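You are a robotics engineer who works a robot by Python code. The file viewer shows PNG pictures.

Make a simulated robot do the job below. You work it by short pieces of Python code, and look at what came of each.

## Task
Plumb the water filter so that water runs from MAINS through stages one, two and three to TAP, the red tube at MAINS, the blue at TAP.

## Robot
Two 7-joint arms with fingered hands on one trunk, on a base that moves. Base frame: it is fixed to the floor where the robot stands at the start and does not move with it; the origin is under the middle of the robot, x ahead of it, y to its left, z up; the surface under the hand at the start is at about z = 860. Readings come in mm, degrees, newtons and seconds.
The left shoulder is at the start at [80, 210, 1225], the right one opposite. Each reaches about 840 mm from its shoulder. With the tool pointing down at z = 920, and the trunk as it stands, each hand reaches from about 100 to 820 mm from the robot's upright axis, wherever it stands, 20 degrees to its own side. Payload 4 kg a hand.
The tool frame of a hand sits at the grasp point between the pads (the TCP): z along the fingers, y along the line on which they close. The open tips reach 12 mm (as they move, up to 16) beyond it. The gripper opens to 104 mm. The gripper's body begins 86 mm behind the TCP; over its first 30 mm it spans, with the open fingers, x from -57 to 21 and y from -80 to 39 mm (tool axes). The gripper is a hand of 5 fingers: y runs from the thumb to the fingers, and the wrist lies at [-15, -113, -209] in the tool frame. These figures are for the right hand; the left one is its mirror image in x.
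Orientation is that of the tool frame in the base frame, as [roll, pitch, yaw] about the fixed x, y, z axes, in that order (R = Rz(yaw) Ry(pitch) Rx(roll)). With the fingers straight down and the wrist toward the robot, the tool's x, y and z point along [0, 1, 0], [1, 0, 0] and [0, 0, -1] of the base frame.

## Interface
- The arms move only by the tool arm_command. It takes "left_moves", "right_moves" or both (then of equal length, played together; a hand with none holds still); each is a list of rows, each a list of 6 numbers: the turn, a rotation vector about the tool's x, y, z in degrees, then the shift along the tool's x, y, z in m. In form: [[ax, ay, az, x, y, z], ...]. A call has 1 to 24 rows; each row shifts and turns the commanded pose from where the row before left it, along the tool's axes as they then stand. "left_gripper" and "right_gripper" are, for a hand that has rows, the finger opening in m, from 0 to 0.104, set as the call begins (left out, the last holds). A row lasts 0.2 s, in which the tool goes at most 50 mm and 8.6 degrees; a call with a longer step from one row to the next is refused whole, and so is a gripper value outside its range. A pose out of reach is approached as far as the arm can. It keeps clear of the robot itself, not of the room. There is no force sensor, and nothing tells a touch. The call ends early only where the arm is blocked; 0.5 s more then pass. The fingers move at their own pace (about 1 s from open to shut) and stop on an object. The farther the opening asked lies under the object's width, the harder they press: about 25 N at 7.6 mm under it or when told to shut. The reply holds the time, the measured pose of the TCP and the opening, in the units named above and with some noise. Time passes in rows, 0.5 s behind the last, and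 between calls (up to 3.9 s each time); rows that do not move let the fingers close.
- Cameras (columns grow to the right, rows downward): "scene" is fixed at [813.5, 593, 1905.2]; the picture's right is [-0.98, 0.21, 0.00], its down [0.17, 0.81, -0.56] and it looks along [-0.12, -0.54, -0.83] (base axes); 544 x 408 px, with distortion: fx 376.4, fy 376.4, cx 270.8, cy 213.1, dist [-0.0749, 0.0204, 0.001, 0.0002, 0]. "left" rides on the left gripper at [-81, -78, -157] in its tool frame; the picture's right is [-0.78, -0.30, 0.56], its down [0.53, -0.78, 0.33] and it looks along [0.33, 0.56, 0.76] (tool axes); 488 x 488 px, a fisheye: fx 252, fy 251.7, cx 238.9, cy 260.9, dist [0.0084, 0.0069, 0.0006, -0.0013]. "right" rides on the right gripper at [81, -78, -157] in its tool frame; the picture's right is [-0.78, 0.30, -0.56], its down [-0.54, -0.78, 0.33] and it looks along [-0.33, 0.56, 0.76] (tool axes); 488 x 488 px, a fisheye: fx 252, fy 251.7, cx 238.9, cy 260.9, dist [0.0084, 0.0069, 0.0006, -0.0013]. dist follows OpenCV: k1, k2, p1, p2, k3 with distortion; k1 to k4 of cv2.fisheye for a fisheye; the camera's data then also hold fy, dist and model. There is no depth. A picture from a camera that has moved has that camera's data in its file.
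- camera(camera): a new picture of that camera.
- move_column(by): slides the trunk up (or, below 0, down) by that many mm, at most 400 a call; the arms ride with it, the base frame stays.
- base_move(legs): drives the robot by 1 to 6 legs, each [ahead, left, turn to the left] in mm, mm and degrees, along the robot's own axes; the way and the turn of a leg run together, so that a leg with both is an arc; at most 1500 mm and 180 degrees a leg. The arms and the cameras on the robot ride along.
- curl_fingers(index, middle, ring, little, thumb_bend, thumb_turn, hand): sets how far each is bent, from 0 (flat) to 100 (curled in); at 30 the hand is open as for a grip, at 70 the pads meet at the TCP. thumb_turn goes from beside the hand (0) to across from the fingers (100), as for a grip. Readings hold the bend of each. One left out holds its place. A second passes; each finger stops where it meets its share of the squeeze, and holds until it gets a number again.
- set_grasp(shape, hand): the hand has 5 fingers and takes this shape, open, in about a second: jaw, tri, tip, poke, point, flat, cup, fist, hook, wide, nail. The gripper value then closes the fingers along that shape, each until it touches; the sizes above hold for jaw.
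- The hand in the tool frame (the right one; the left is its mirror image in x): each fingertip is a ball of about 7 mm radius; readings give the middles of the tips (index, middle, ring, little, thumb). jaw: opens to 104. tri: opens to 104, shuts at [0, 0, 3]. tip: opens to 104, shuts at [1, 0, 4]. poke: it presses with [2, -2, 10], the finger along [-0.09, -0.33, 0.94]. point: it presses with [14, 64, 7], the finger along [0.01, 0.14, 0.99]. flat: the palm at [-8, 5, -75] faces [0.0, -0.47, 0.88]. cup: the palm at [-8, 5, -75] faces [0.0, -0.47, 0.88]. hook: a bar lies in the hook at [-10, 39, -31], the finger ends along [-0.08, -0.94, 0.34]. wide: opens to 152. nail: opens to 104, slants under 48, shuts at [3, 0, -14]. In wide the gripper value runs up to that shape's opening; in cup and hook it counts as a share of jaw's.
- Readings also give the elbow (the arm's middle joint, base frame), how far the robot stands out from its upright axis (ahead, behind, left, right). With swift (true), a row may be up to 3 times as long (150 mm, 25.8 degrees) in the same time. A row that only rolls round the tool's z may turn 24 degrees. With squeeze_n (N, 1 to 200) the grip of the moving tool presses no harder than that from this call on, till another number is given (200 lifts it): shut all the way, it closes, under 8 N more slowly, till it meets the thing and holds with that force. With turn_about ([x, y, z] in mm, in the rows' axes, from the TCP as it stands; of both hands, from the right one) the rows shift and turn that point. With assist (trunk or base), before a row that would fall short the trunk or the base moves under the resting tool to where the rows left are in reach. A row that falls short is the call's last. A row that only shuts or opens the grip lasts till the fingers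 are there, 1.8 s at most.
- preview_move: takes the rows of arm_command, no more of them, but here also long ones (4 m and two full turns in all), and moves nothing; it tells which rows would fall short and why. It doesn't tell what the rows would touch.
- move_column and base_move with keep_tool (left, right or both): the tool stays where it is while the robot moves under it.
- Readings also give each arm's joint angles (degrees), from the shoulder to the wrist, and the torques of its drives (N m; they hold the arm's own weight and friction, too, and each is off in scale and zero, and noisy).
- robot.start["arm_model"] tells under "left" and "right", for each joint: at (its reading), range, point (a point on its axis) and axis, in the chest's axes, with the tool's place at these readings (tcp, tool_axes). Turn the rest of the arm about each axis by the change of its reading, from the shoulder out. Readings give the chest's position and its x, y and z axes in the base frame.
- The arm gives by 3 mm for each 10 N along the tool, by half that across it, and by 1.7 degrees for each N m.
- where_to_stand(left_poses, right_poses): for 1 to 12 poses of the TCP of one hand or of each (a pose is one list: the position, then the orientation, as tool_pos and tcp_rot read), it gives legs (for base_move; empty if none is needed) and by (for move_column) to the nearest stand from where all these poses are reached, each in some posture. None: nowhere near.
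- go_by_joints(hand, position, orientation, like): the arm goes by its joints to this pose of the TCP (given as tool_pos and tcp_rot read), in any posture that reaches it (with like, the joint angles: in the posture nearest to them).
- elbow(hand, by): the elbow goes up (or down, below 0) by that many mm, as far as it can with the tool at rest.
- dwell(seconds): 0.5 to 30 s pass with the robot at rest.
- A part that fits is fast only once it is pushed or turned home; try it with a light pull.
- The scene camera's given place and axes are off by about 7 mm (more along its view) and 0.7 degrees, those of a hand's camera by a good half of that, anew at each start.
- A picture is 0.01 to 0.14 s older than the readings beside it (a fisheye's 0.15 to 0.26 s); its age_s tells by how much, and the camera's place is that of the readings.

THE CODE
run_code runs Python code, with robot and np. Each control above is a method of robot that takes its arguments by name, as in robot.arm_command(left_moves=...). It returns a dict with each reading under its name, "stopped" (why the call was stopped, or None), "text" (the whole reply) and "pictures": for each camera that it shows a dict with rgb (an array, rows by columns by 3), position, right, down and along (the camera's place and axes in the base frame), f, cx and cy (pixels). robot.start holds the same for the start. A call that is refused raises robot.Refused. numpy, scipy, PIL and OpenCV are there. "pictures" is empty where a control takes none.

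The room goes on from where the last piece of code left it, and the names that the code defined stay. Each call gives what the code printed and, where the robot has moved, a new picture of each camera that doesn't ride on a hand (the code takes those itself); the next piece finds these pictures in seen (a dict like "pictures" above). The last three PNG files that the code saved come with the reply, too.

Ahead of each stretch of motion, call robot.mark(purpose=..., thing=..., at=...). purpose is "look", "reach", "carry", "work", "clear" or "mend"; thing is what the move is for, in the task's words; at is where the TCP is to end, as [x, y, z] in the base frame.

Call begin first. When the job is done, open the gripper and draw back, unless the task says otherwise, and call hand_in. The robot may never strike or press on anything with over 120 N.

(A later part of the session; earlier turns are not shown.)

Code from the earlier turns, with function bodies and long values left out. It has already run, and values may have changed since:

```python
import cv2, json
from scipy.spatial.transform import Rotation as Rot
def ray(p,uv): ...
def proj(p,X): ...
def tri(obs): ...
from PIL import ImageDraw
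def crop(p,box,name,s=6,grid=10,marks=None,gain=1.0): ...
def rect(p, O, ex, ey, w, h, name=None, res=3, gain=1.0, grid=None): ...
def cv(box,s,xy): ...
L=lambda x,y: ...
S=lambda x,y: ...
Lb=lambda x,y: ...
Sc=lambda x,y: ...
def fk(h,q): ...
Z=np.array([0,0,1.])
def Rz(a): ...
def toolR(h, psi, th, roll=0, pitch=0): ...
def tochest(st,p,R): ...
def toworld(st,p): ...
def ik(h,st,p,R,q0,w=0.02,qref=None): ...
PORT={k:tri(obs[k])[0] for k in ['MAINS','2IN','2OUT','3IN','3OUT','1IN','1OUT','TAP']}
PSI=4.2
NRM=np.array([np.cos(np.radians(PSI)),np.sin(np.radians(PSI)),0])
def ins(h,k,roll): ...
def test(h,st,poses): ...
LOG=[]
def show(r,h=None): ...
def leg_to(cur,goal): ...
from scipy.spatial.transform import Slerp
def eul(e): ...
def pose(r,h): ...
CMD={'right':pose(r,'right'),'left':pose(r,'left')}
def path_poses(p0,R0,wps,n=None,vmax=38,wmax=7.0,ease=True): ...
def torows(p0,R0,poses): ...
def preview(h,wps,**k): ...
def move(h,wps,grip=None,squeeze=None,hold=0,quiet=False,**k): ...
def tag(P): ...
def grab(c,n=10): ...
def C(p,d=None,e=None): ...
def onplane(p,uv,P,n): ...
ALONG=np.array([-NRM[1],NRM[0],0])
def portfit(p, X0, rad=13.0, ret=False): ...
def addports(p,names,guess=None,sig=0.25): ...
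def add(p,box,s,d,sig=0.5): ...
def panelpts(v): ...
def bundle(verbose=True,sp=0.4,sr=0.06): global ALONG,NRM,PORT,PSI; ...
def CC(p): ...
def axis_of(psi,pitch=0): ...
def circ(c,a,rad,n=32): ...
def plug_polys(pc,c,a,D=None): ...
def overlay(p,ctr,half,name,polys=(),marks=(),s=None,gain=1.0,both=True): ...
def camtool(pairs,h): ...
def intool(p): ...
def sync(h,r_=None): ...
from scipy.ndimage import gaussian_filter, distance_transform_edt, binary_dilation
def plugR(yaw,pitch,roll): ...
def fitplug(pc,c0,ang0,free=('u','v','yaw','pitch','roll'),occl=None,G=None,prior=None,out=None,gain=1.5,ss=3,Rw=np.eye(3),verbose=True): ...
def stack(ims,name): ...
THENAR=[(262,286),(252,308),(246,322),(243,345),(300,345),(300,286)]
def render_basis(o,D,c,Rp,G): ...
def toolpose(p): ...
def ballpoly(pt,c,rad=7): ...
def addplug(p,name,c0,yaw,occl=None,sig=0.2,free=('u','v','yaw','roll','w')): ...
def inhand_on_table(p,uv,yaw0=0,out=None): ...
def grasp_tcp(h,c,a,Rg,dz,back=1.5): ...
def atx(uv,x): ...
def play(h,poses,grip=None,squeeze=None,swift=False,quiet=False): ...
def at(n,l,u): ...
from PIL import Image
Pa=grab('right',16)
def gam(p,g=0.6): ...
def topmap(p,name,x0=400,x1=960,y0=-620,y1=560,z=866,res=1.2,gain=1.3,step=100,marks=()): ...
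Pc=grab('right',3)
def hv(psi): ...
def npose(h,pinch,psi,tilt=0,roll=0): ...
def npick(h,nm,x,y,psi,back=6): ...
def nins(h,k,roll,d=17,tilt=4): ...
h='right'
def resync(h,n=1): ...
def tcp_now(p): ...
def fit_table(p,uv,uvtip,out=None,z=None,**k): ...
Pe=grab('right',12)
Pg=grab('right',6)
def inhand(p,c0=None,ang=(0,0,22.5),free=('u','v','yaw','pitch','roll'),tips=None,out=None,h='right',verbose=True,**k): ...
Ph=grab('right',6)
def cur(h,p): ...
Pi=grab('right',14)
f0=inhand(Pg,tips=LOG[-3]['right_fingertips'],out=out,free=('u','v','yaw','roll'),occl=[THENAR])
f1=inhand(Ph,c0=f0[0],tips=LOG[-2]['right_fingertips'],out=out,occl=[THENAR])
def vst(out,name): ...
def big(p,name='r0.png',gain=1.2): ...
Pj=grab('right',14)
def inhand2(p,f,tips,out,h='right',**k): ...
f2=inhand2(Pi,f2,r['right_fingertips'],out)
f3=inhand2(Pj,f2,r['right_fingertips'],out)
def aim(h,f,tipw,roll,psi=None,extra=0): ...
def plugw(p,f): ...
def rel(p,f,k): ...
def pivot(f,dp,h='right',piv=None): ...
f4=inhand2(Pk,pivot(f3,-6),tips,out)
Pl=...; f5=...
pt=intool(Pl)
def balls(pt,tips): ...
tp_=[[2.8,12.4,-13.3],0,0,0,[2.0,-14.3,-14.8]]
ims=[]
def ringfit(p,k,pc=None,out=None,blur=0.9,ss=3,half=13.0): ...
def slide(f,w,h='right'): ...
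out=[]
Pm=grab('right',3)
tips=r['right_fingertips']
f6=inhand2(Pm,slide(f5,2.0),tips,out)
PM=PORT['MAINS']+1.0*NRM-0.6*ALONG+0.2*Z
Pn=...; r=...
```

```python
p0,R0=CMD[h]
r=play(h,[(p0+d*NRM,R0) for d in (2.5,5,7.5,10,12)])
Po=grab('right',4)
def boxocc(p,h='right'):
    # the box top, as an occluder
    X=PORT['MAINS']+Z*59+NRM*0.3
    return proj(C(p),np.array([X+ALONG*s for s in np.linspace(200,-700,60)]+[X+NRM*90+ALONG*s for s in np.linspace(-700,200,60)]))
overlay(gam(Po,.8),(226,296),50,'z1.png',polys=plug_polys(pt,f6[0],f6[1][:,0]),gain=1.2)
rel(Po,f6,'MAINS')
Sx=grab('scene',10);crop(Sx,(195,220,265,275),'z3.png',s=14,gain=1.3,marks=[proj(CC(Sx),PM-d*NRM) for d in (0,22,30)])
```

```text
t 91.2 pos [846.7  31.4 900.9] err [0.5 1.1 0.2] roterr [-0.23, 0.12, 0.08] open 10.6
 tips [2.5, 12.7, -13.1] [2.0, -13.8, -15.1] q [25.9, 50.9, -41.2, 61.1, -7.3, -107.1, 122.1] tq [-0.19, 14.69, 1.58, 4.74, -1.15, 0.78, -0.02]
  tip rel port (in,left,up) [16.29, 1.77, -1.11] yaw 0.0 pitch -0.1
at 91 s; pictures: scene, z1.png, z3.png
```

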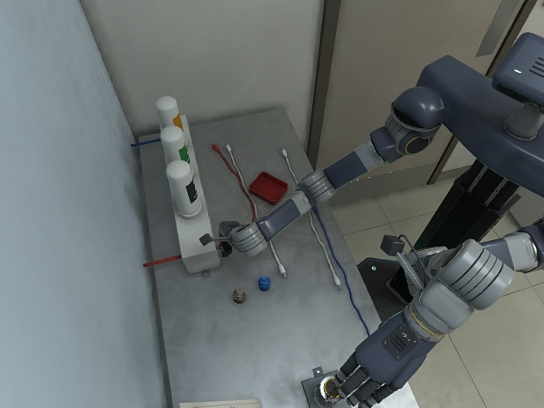

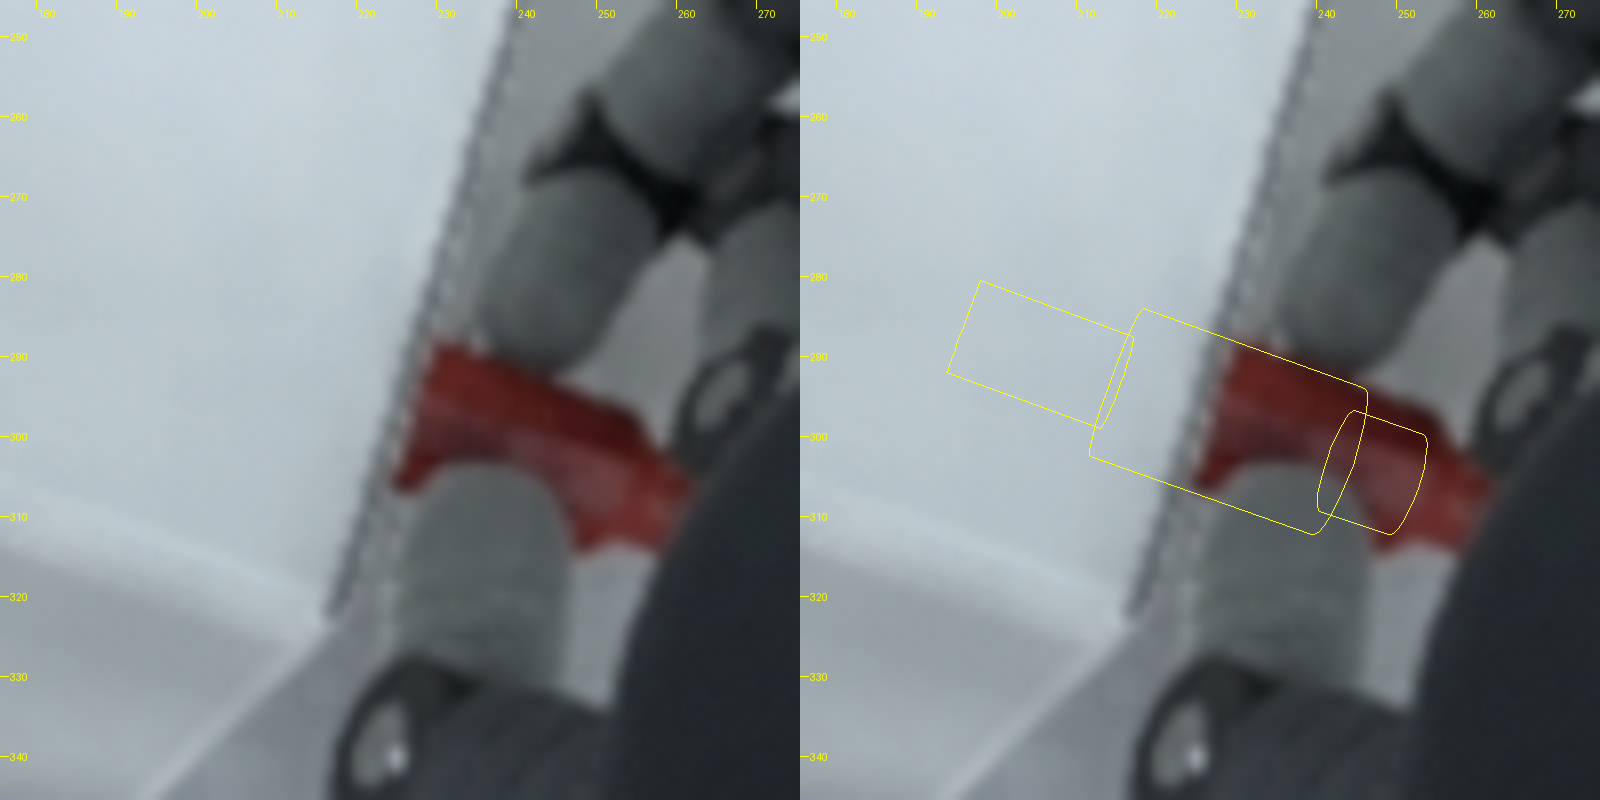

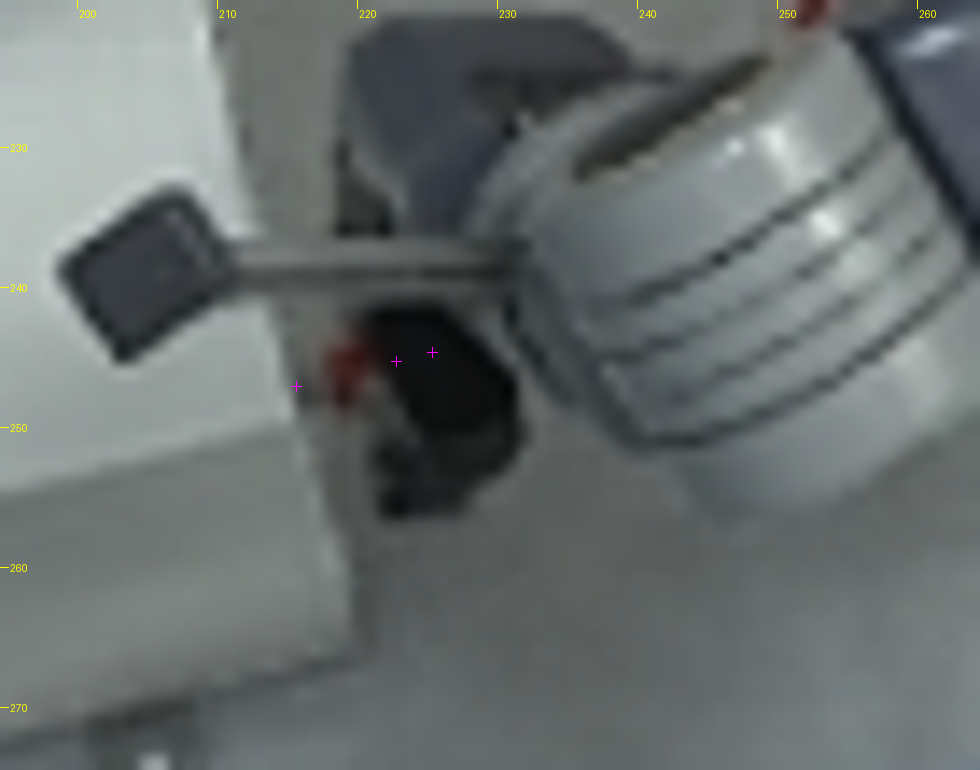

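```python
out=[]
Pp=grab('right',12)
def inhand3(p,f,tips,out,h='right',**k):
    pt=intool(p);oc=[THENAR if h=='right' else [(2*238.9-x,y) for x,y in THENAR],ballpoly(pt,np.array(tips[0])+[0,2.0,0],7.6),boxocc(p)]
    return inhand(p,c0=f[0],ang=(f[2]['yaw'],f[2]['pitch'],f[2]['roll']),tips=tips,out=out,h=h,occl=oc,**k)
THENAR=[(264,300),(258,312),(253,324),(250,345),(300,345),(300,286),(275,286)]
g=(f6[0]-6.5*f6[1][:,0],f6[1],f6[2])
f8=inhand3(Pp,g,r['right_fingertips'],out,prior={'pitch':3,'yaw':4});d,a=rel(Pp,f8,'MAINS')
print(tcp_now(Pp)[0],CMD[h][0]);vst(out,'z4.png')
t_,R_=tcp_now(Pp);print('centre',np.array([NRM,ALONG,Z])@(t_+R_@f8[0]-PM),'pinch',np.array([NRM,ALONG,Z])@(t_+R_@np.array([2.4,-1,-14.1])-PM))
```

```text
fit {'u': (-0.55, 0.11), 'v': (0.5, 0.12), 'yaw': (5.68, 0.83), 'pitch': (-12.39, 1.28), 'roll': (16.4, 1.09)} rms 4.30 it 9 c [  1.1  -1.1 -11. ]
  tip rel port (in,left,up) [9.14, 1.89, 1.61] yaw 1.3 pitch 5.2
[845.3  32.6 899.4] [846.2  30.3 900.7]
centre [-17.7   1.9  -0.9] pinch [-17.4   1.6   2.4]
at 91 s; pictures: z4.png
```

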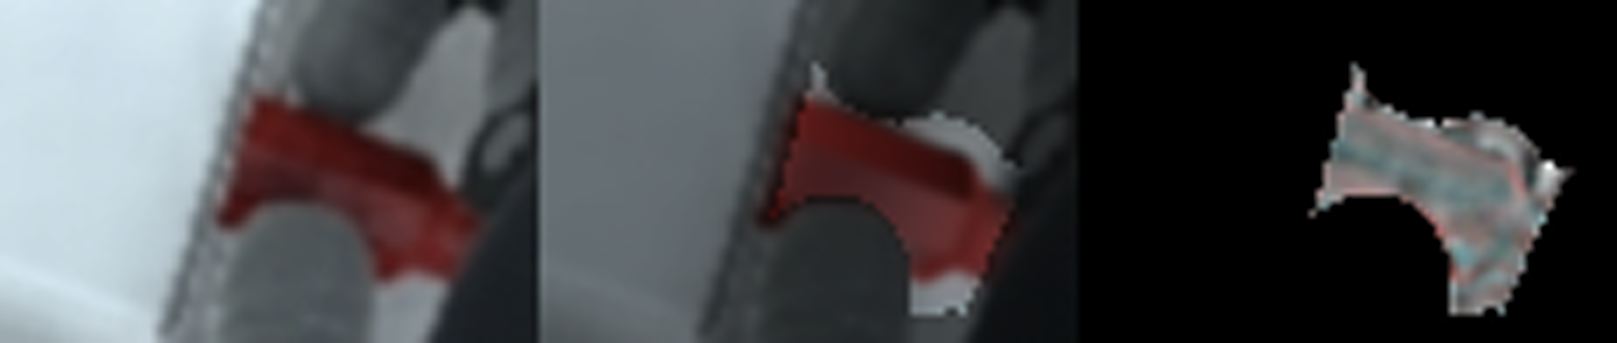

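```python
ims=[]
O=PORT['MAINS']+Z*58.5
for p in (Pa,Pj,Pl,Pm,Pn,Po,Pp):
    im=rect(C(p),O+NRM*12+ALONG*52,-ALONG,-NRM,26,22,res=9,gain=1.0).astype(float)
    im=np.clip((im-im.min())/(im.max()-im.min())*255,0,255).astype(np.uint8);im=Image.fromarray(im);d=ImageDraw.Draw(im)
    d.line([(0,108),(20,108)],fill=(255,255,0));
    for v in (34,36,38,40,42,44): d.line([((52-v)*9,150),((52-v)*9,165)],fill=(255,255,0));d.text(((52-v)*9-5,167),str(v),fill=(255,255,0))
    ims.append(np.asarray(im))
Image.fromarray(np.vstack(ims)).resize((234*1,198*7)).save('z5.png')
Image.fromarray(np.vstack([np.hstack(ims[:4]),np.hstack(ims[3:])])).resize((234*4*3//2,198*3)).save('z6.png')
for p in (Pl,Pm,Pn,Po,Pp): print(tcp_now(p)[0])
for r_ in LOG[-3:]: print(r_['right_joint angles'],r_['chest position'],r_['robot x, y, heading'])
```

```text
[815.9  28.3 899.5]
[815.9  28.3 899.5]
[834.4  29.3 900.9]
[845.3  32.6 899.4]
[845.3  32.6 899.4]
[27.4, 46.2, -41.1, 69.2, -9.7, -111.8, 122.1] [155.8, 122.1, 1224.1] [150.9, 120.1, 26.1]
[27.0, 49.1, -41.9, 64.7, -7.7, -108.9, 122.1] [155.2, 121.9, 1223.6] [150.9, 120.1, 26.1]
[25.9, 50.9, -41.2, 61.1, -7.3, -107.1, 122.1] [155.2, 122.0, 1223.6] [150.9, 120.1, 26.1]
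at 91 s; pictures: z5.png, z6.png
```

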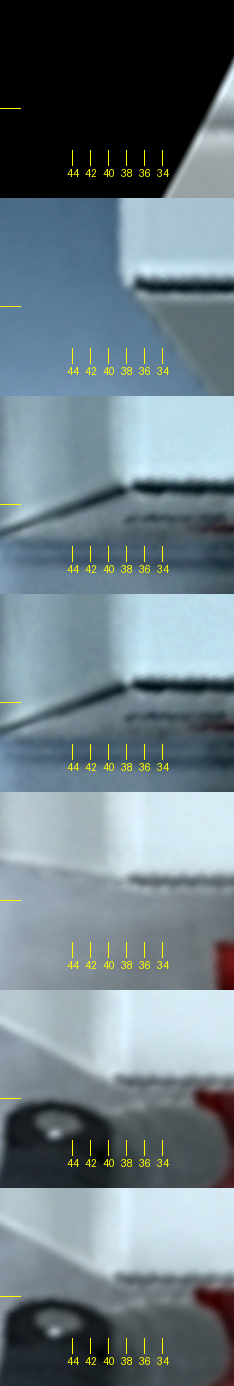

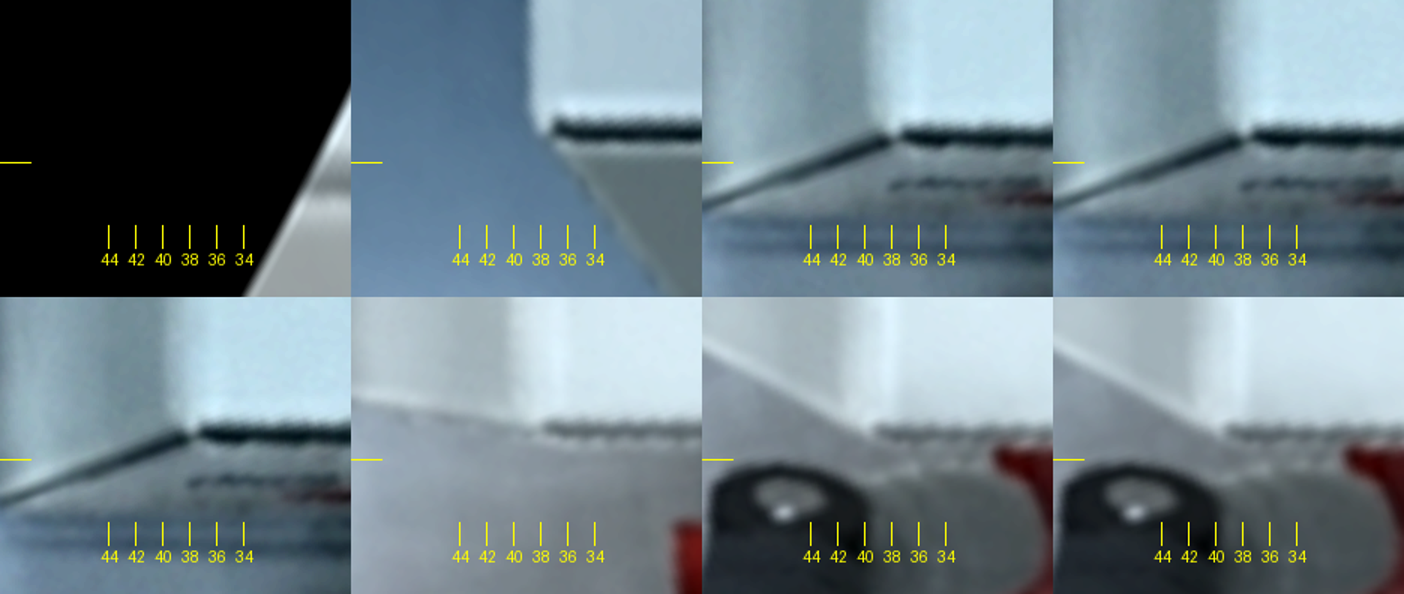

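```python
p0,R0=CMD[h]
cpl=p0+R0@np.array([1.1,-1.2,-10.7])
BM=np.array([2.4,-1.0,-14.1])
R1=toolR(h,PSI-2,22,3);p1=cpl-17.5*NRM-R1@BM
print(p0,p1)
robot.mark(purpose='work',thing='red tube: take the plug by its collar to press it home',at=p1.round().tolist())
Rh=Slerp([0,1],Rot.from_matrix([R0,R1]))(0.5).as_matrix()
r=play(h,[(p0,R0),(p0,R0),((p0+p1)/2+Z*1,Rh),(p1,R1)],grip=21)
Pq=grab('right',8)
pt=intool(Pq);cc=R1.T@(cpl-p1);aa=R1.T@NRM
overlay(gam(Pq,.8),(222,296),50,'z1.png',polys=plug_polys(pt,cc,aa),gain=1.3)
big(Pq)
```

```text
[846.2  30.3 900.7] [829.6  29.5 897.2]
t 93.1 pos [831.3  31.1 896.6] err [ 1.7  1.6 -0.6] roterr [-0.13, 0.27, -0.03] open 21.3
 tips [3.2, 18.7, -12.6] [1.3, -18.0, -15.2] q [29.1, 45.1, -43.4, 70.4, -10.8, -106.5, 123.0] tq [-0.85, 12.6, 1.02, 4.55, -0.85, -0.11, -0.06]
at 93 s; pictures: scene, z1.png, r0.png
```

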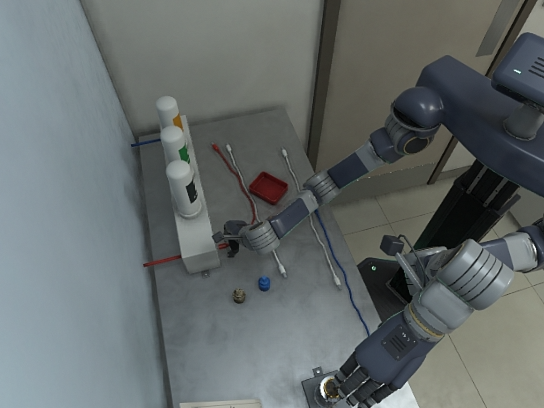

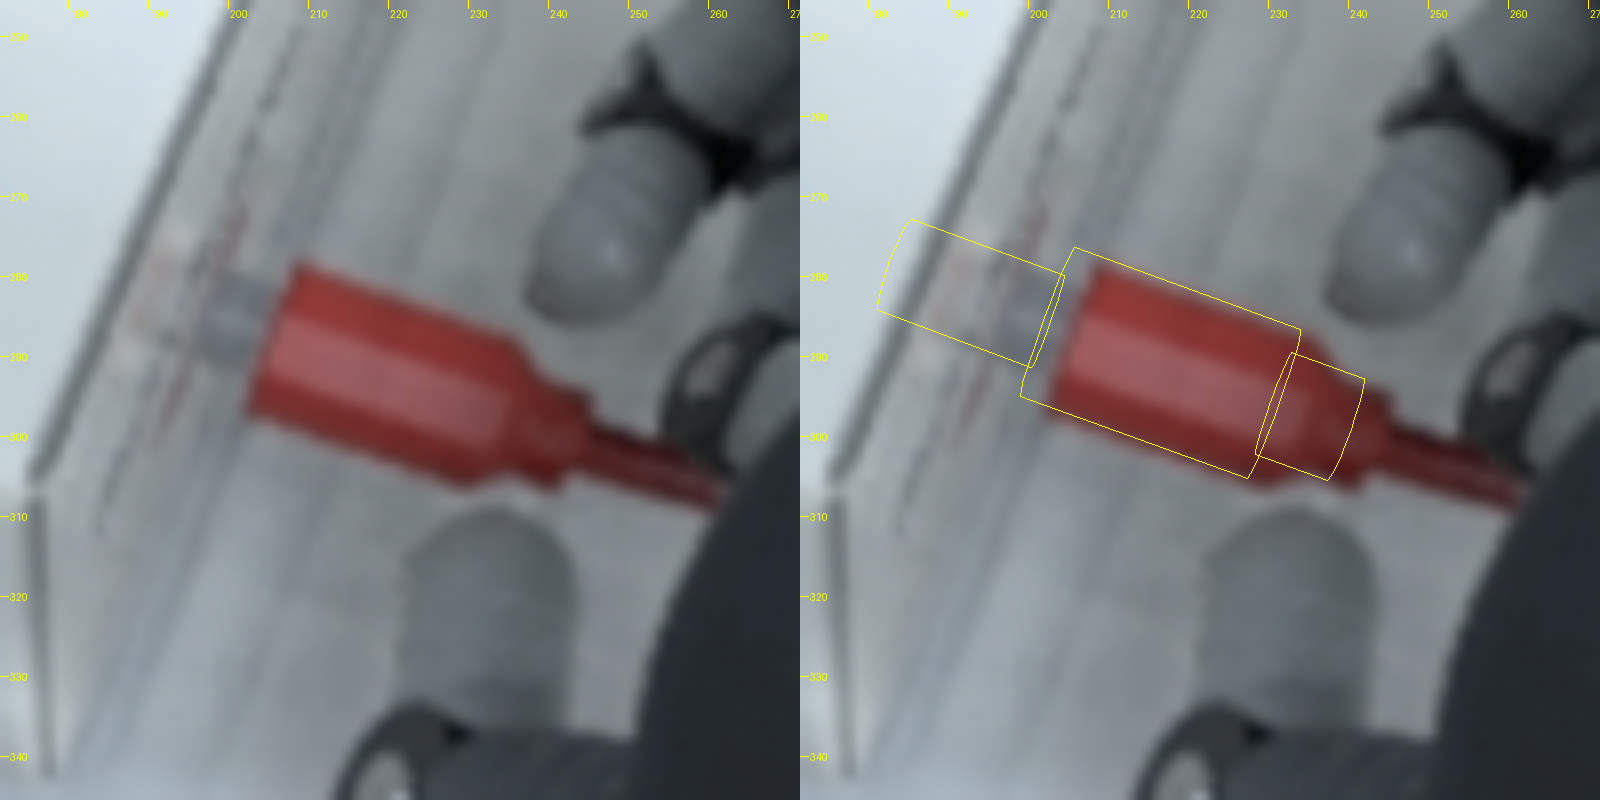

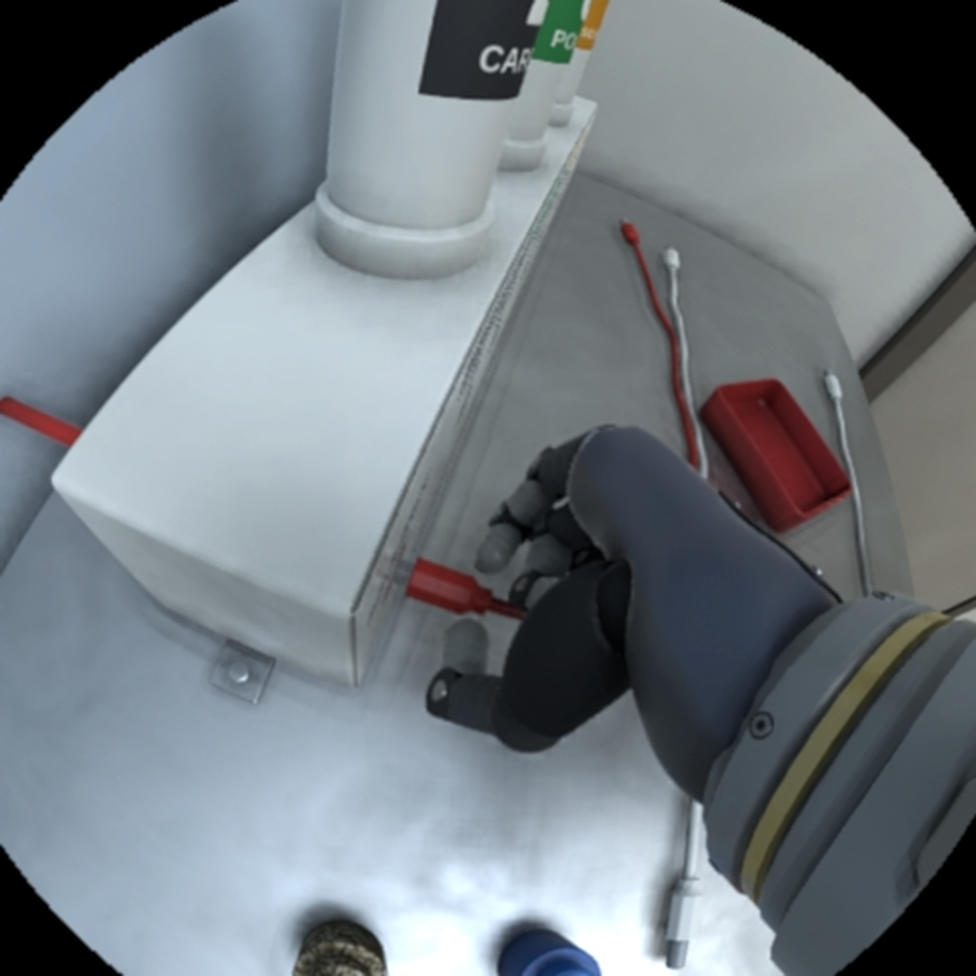

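```python
p0,R0=CMD[h]
pb=p0-1.5*NRM
robot.mark(purpose='work',thing='red tube: press the plug home in MAINS',at=(pb+11*NRM).round().tolist())
r=play(h,[(pb,R0)]*5+[(pb+d*NRM,R0) for d in (2,4,6,8,9.5,11)],grip=0,squeeze=12)
Pr=grab('right',8)
cc=R0.T@(PM-11*NRM-CMD[h][0])
overlay(gam(Pr,.8),(222,296),50,'z1.png',polys=plug_polys(pt,cc,aa),gain=1.3)
```

```text
t 95.9 pos [836.8  30.8 895.1] err [-2.3  0.6 -2.1] roterr [-0.13, 0.17, -0.23] open 6.0
 tips [4.7, 8.4, -14.7] [1.0, -13.9, -14.6] q [28.5, 45.9, -43.0, 68.3, -10.8, -105.3, 123.2] tq [-0.53, 15.64, 1.78, 5.62, -1.49, 2.07, 0.06]
at 96 s; pictures: scene, z1.png
```

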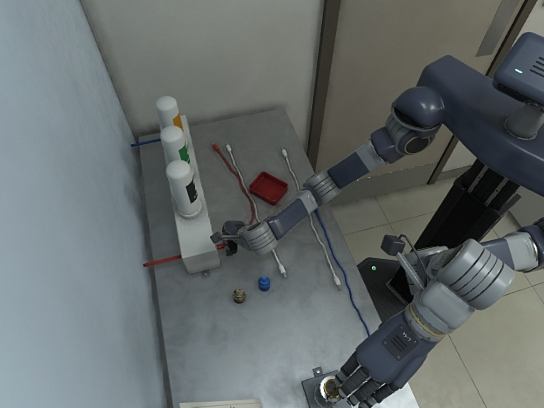

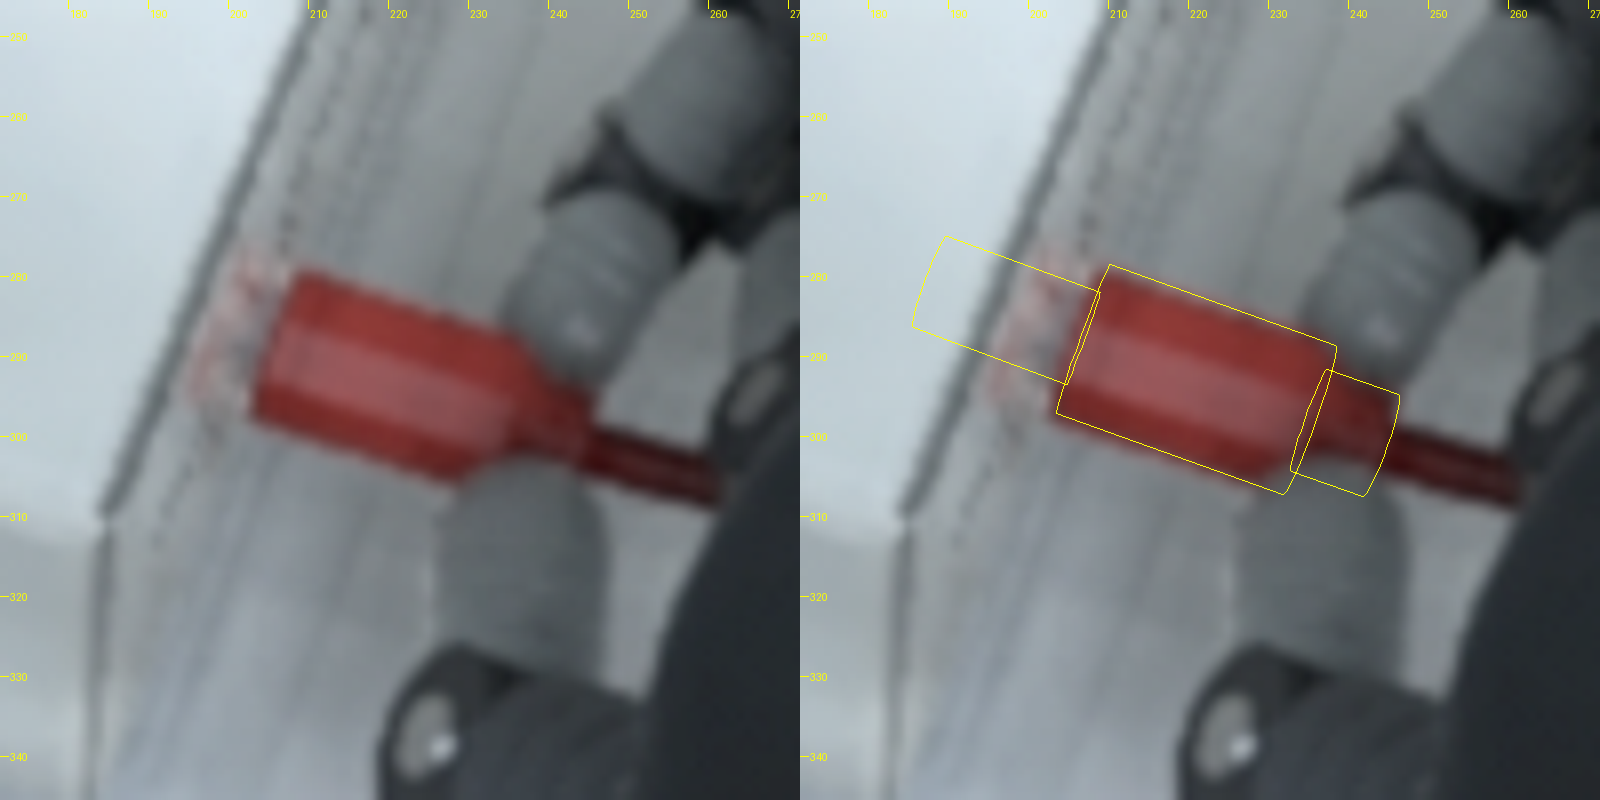

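```python
def plan(p,k='MAINS',res=16,w=(-26,26),u=(14,-36),pc=None):
    im=rect(pc or C(p),PORT[k]+NRM*u[0]+ALONG*w[1],-ALONG,-NRM,w[1]-w[0],u[0]-u[1],res=res).astype(float)
    lo,hi=np.percentile(im,[0.5,99.5]);im=Image.fromarray((np.clip((im-lo)/(hi-lo),0,1)**0.8*255).astype(np.uint8));d=ImageDraw.Draw(im)
    for v in range(u[1]+2,u[0],2): Y=(u[0]-v)*res;d.line([(0,Y),(14 if v%10==0 else 7,Y)],fill=(255,255,0));d.text((16,Y-5),str(v),fill=(255,255,0))
    return np.asarray(im)
Image.fromarray(np.hstack([plan(Pq),plan(Pr)])).save('z7.png')
for p in (Pq,Pr): print(np.array([NRM,ALONG,Z])@(C(p)['position']-PORT['MAINS']))
```

```text
[-12.4  70.8 171.2]
[ -6.9  70.1 170.1]
at 96 s; pictures: z7.png
```

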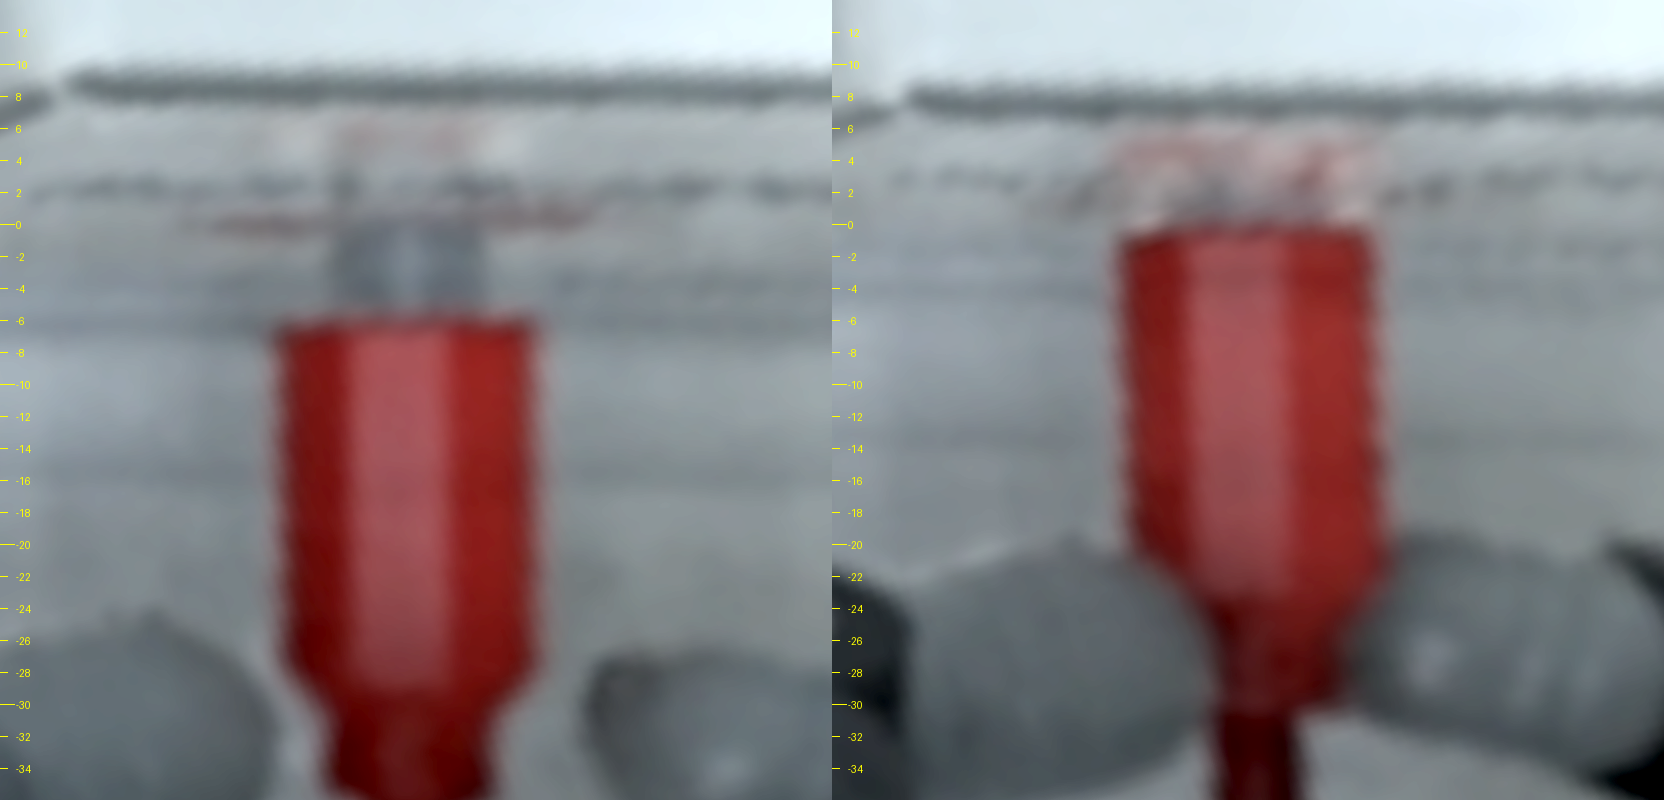

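```python
def stand(r): 
    x,y,hd=r['robot x, y, heading'];return (r['chest position'][0],r['chest position'][1],hd,r['chest position'][2])
def force(h,r1,r0):
    t,Rt,pts,axs=fk(h,r1[h+'_joint angles']);J=np.cross(axs,t-pts)/1000
    dt=np.array(r1[h+'_joint torques'])-np.array(r0[h+'_joint torques']);w=1/np.array([.45,.6,.45,.3,.15,.12,.06])
    F=np.linalg.lstsq(J*w[:,None],dt*w,rcond=None)[0];F=Rz(r1['robot x, y, heading'][2])@F
    return (np.array([NRM,ALONG,Z])@F).round(1)
rfree=LOG[-4];print(rfree['t'],force(h,LOG[-3],rfree),force(h,LOG[-1],rfree))
p0,R0=CMD[h]
r=play(h,[(p0+d*NRM+0.2*ALONG*d/3.5,R0) for d in (1.2,2.4,3.5)])
print(force(h,r,rfree))
Ps=grab('right',8)
Image.fromarray(np.hstack([plan(Pr),plan(Ps)])).save('z7.png')
```

```text
89.7 [ 1.2 -0.7  0.1] [6.5 0.6 0.4]
t 96.6 pos [838.3  31.  894.7] err [-4.3  0.3 -2.5] roterr [-0.22, 0.26, -0.16] open 6.0
 tips [4.7, 8.4, -14.7] [1.0, -13.9, -14.6] q [28.4, 46.1, -42.9, 67.8, -10.7, -105.1, 123.2] tq [-1.0, 17.19, 1.96, 5.7, -1.73, 2.76, 0.18]
[9.8 0.9 0.6]
at 97 s; pictures: scene, z7.png
```

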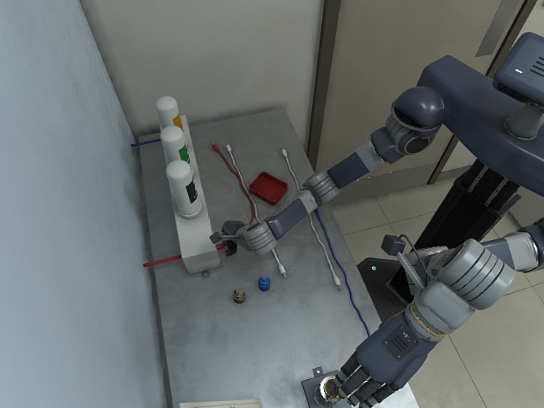

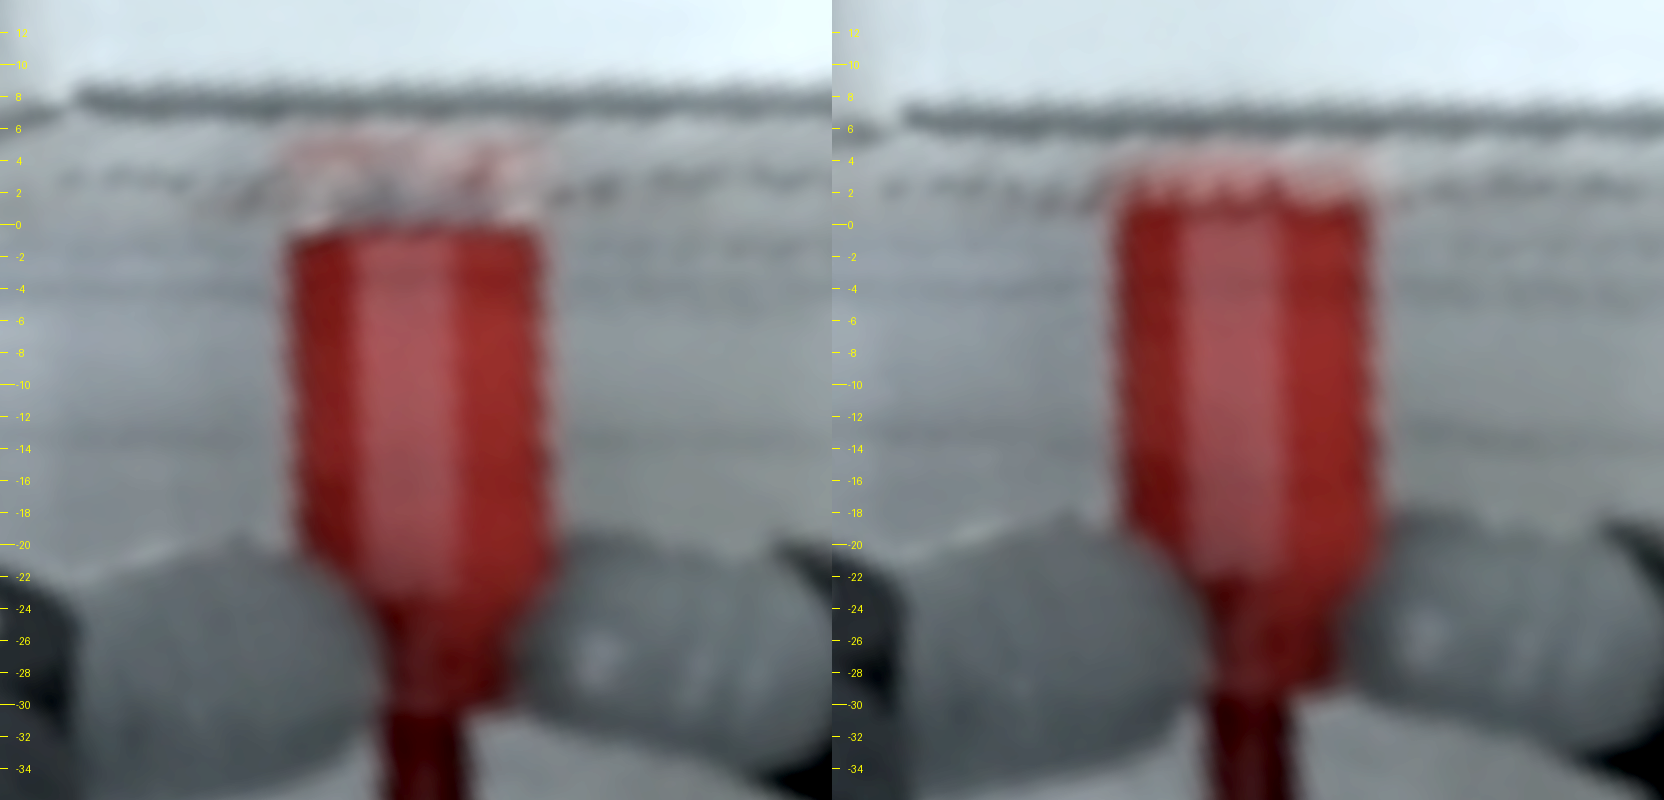

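```python
p0,R0=CMD[h]
robot.mark(purpose='work',thing='red tube: light pull on the plug in MAINS',at=(p0-10*NRM).round().tolist())
r=play(h,[(p0-d*NRM,R0) for d in (4,7.5,10.5)])
print(force(h,r,LOG[-5]),LOG[-5]['t'])
Pt=grab('right',8)
Image.fromarray(np.hstack([plan(Ps),plan(Pt)])).save('z7.png')
```

```text
t 97.7 pos [836.   31.1 897. ] err [ 3.9  1.3 -0.2] roterr [-0.22, 0.06, -0.06] open 5.8
 tips [4.6, 8.8, -13.2] [2.8, -12.5, -14.2] q [28.8, 45.2, -43.0, 69.7, -11.2, -105.8, 123.0] tq [-0.93, 12.16, 1.25, 5.09, -0.77, -0.33, -0.2]
[-6.2  0.9  1. ] 91.2
at 98 s; pictures: scene, z7.png
```

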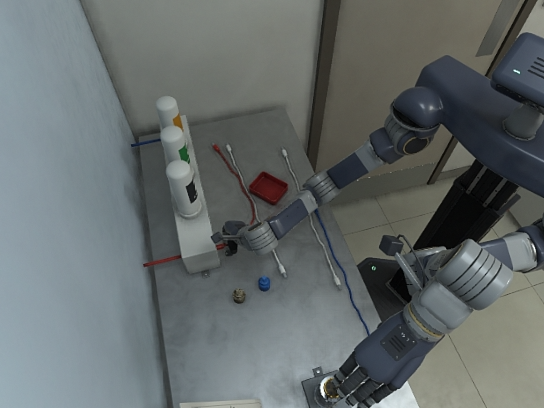

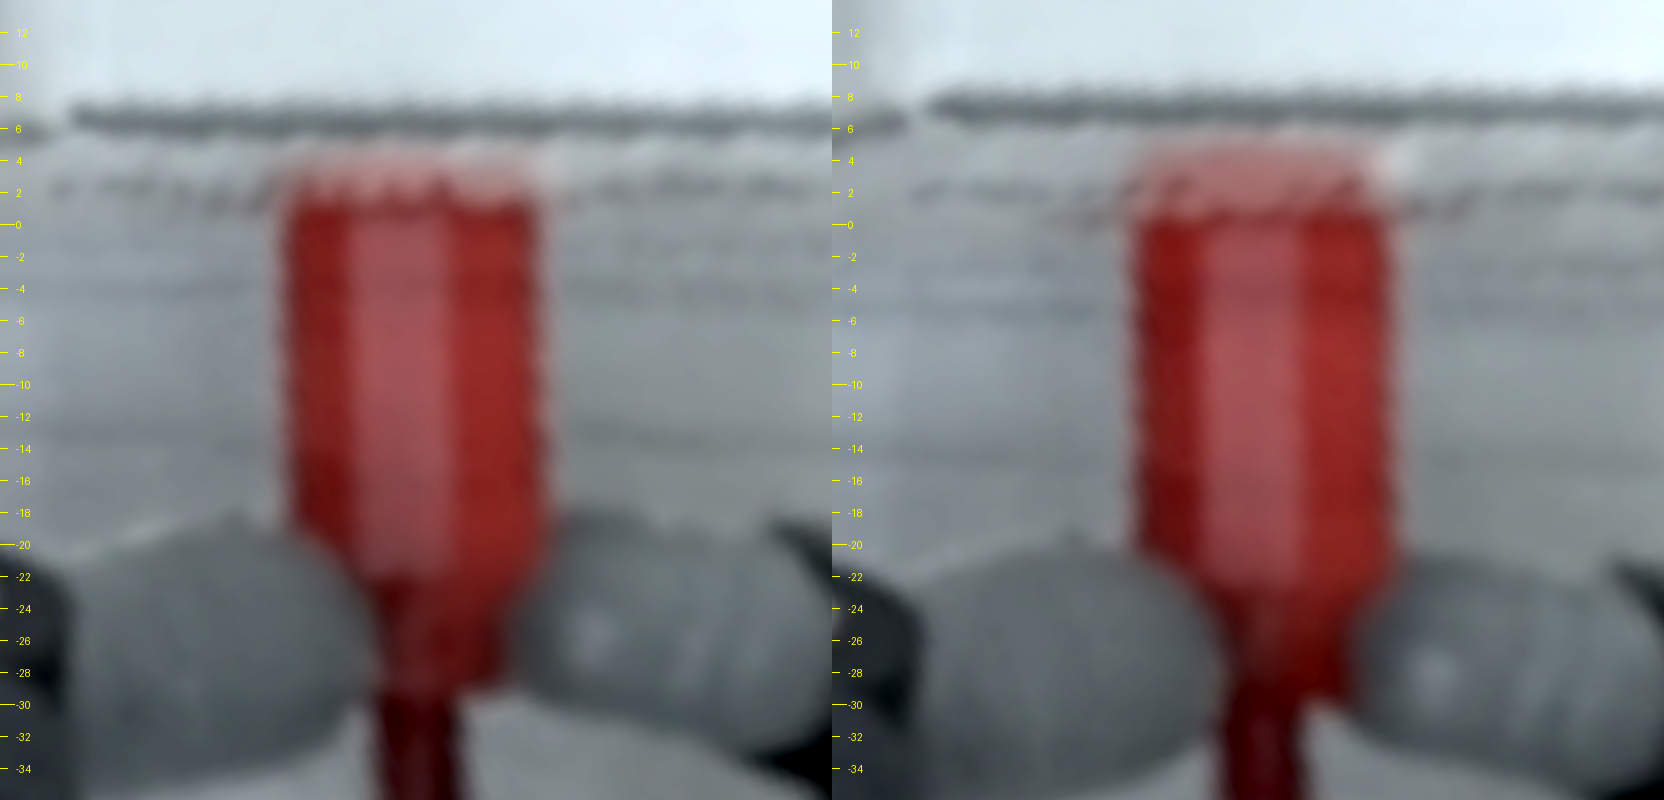

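```python
Sx=grab('scene',10)
topmap(Sx,'m0.png',marks=list(PORT.values()))
topmap(Pt,'m1.png',x0=520,y0=-600,y1=220,res=1.6,gain=1.3)
pt=intool(Pr)
print('thumb IP pin',onplane(pt,(226,339),np.array([10.,0,0]),np.array([1.,0,0])))
pt=intool(Pg)
print('index DIP pin',onplane(pt,(245.5,262),np.array([11.,0,0]),np.array([1.,0,0])),'thumb',onplane(pt,(223,339),np.array([11.,0,0]),np.array([1.,0,0])))
crop(gam(Pt),(200,215,320,385),'z1.png',s=6)
```

```text
thumb IP pin [ 10.  -38.2 -29.9]
index DIP pin [ 11.   25.  -21.1] thumb [ 11.  -38.5 -28.1]
at 98 s; pictures: m0.png, m1.png, z1.png
```

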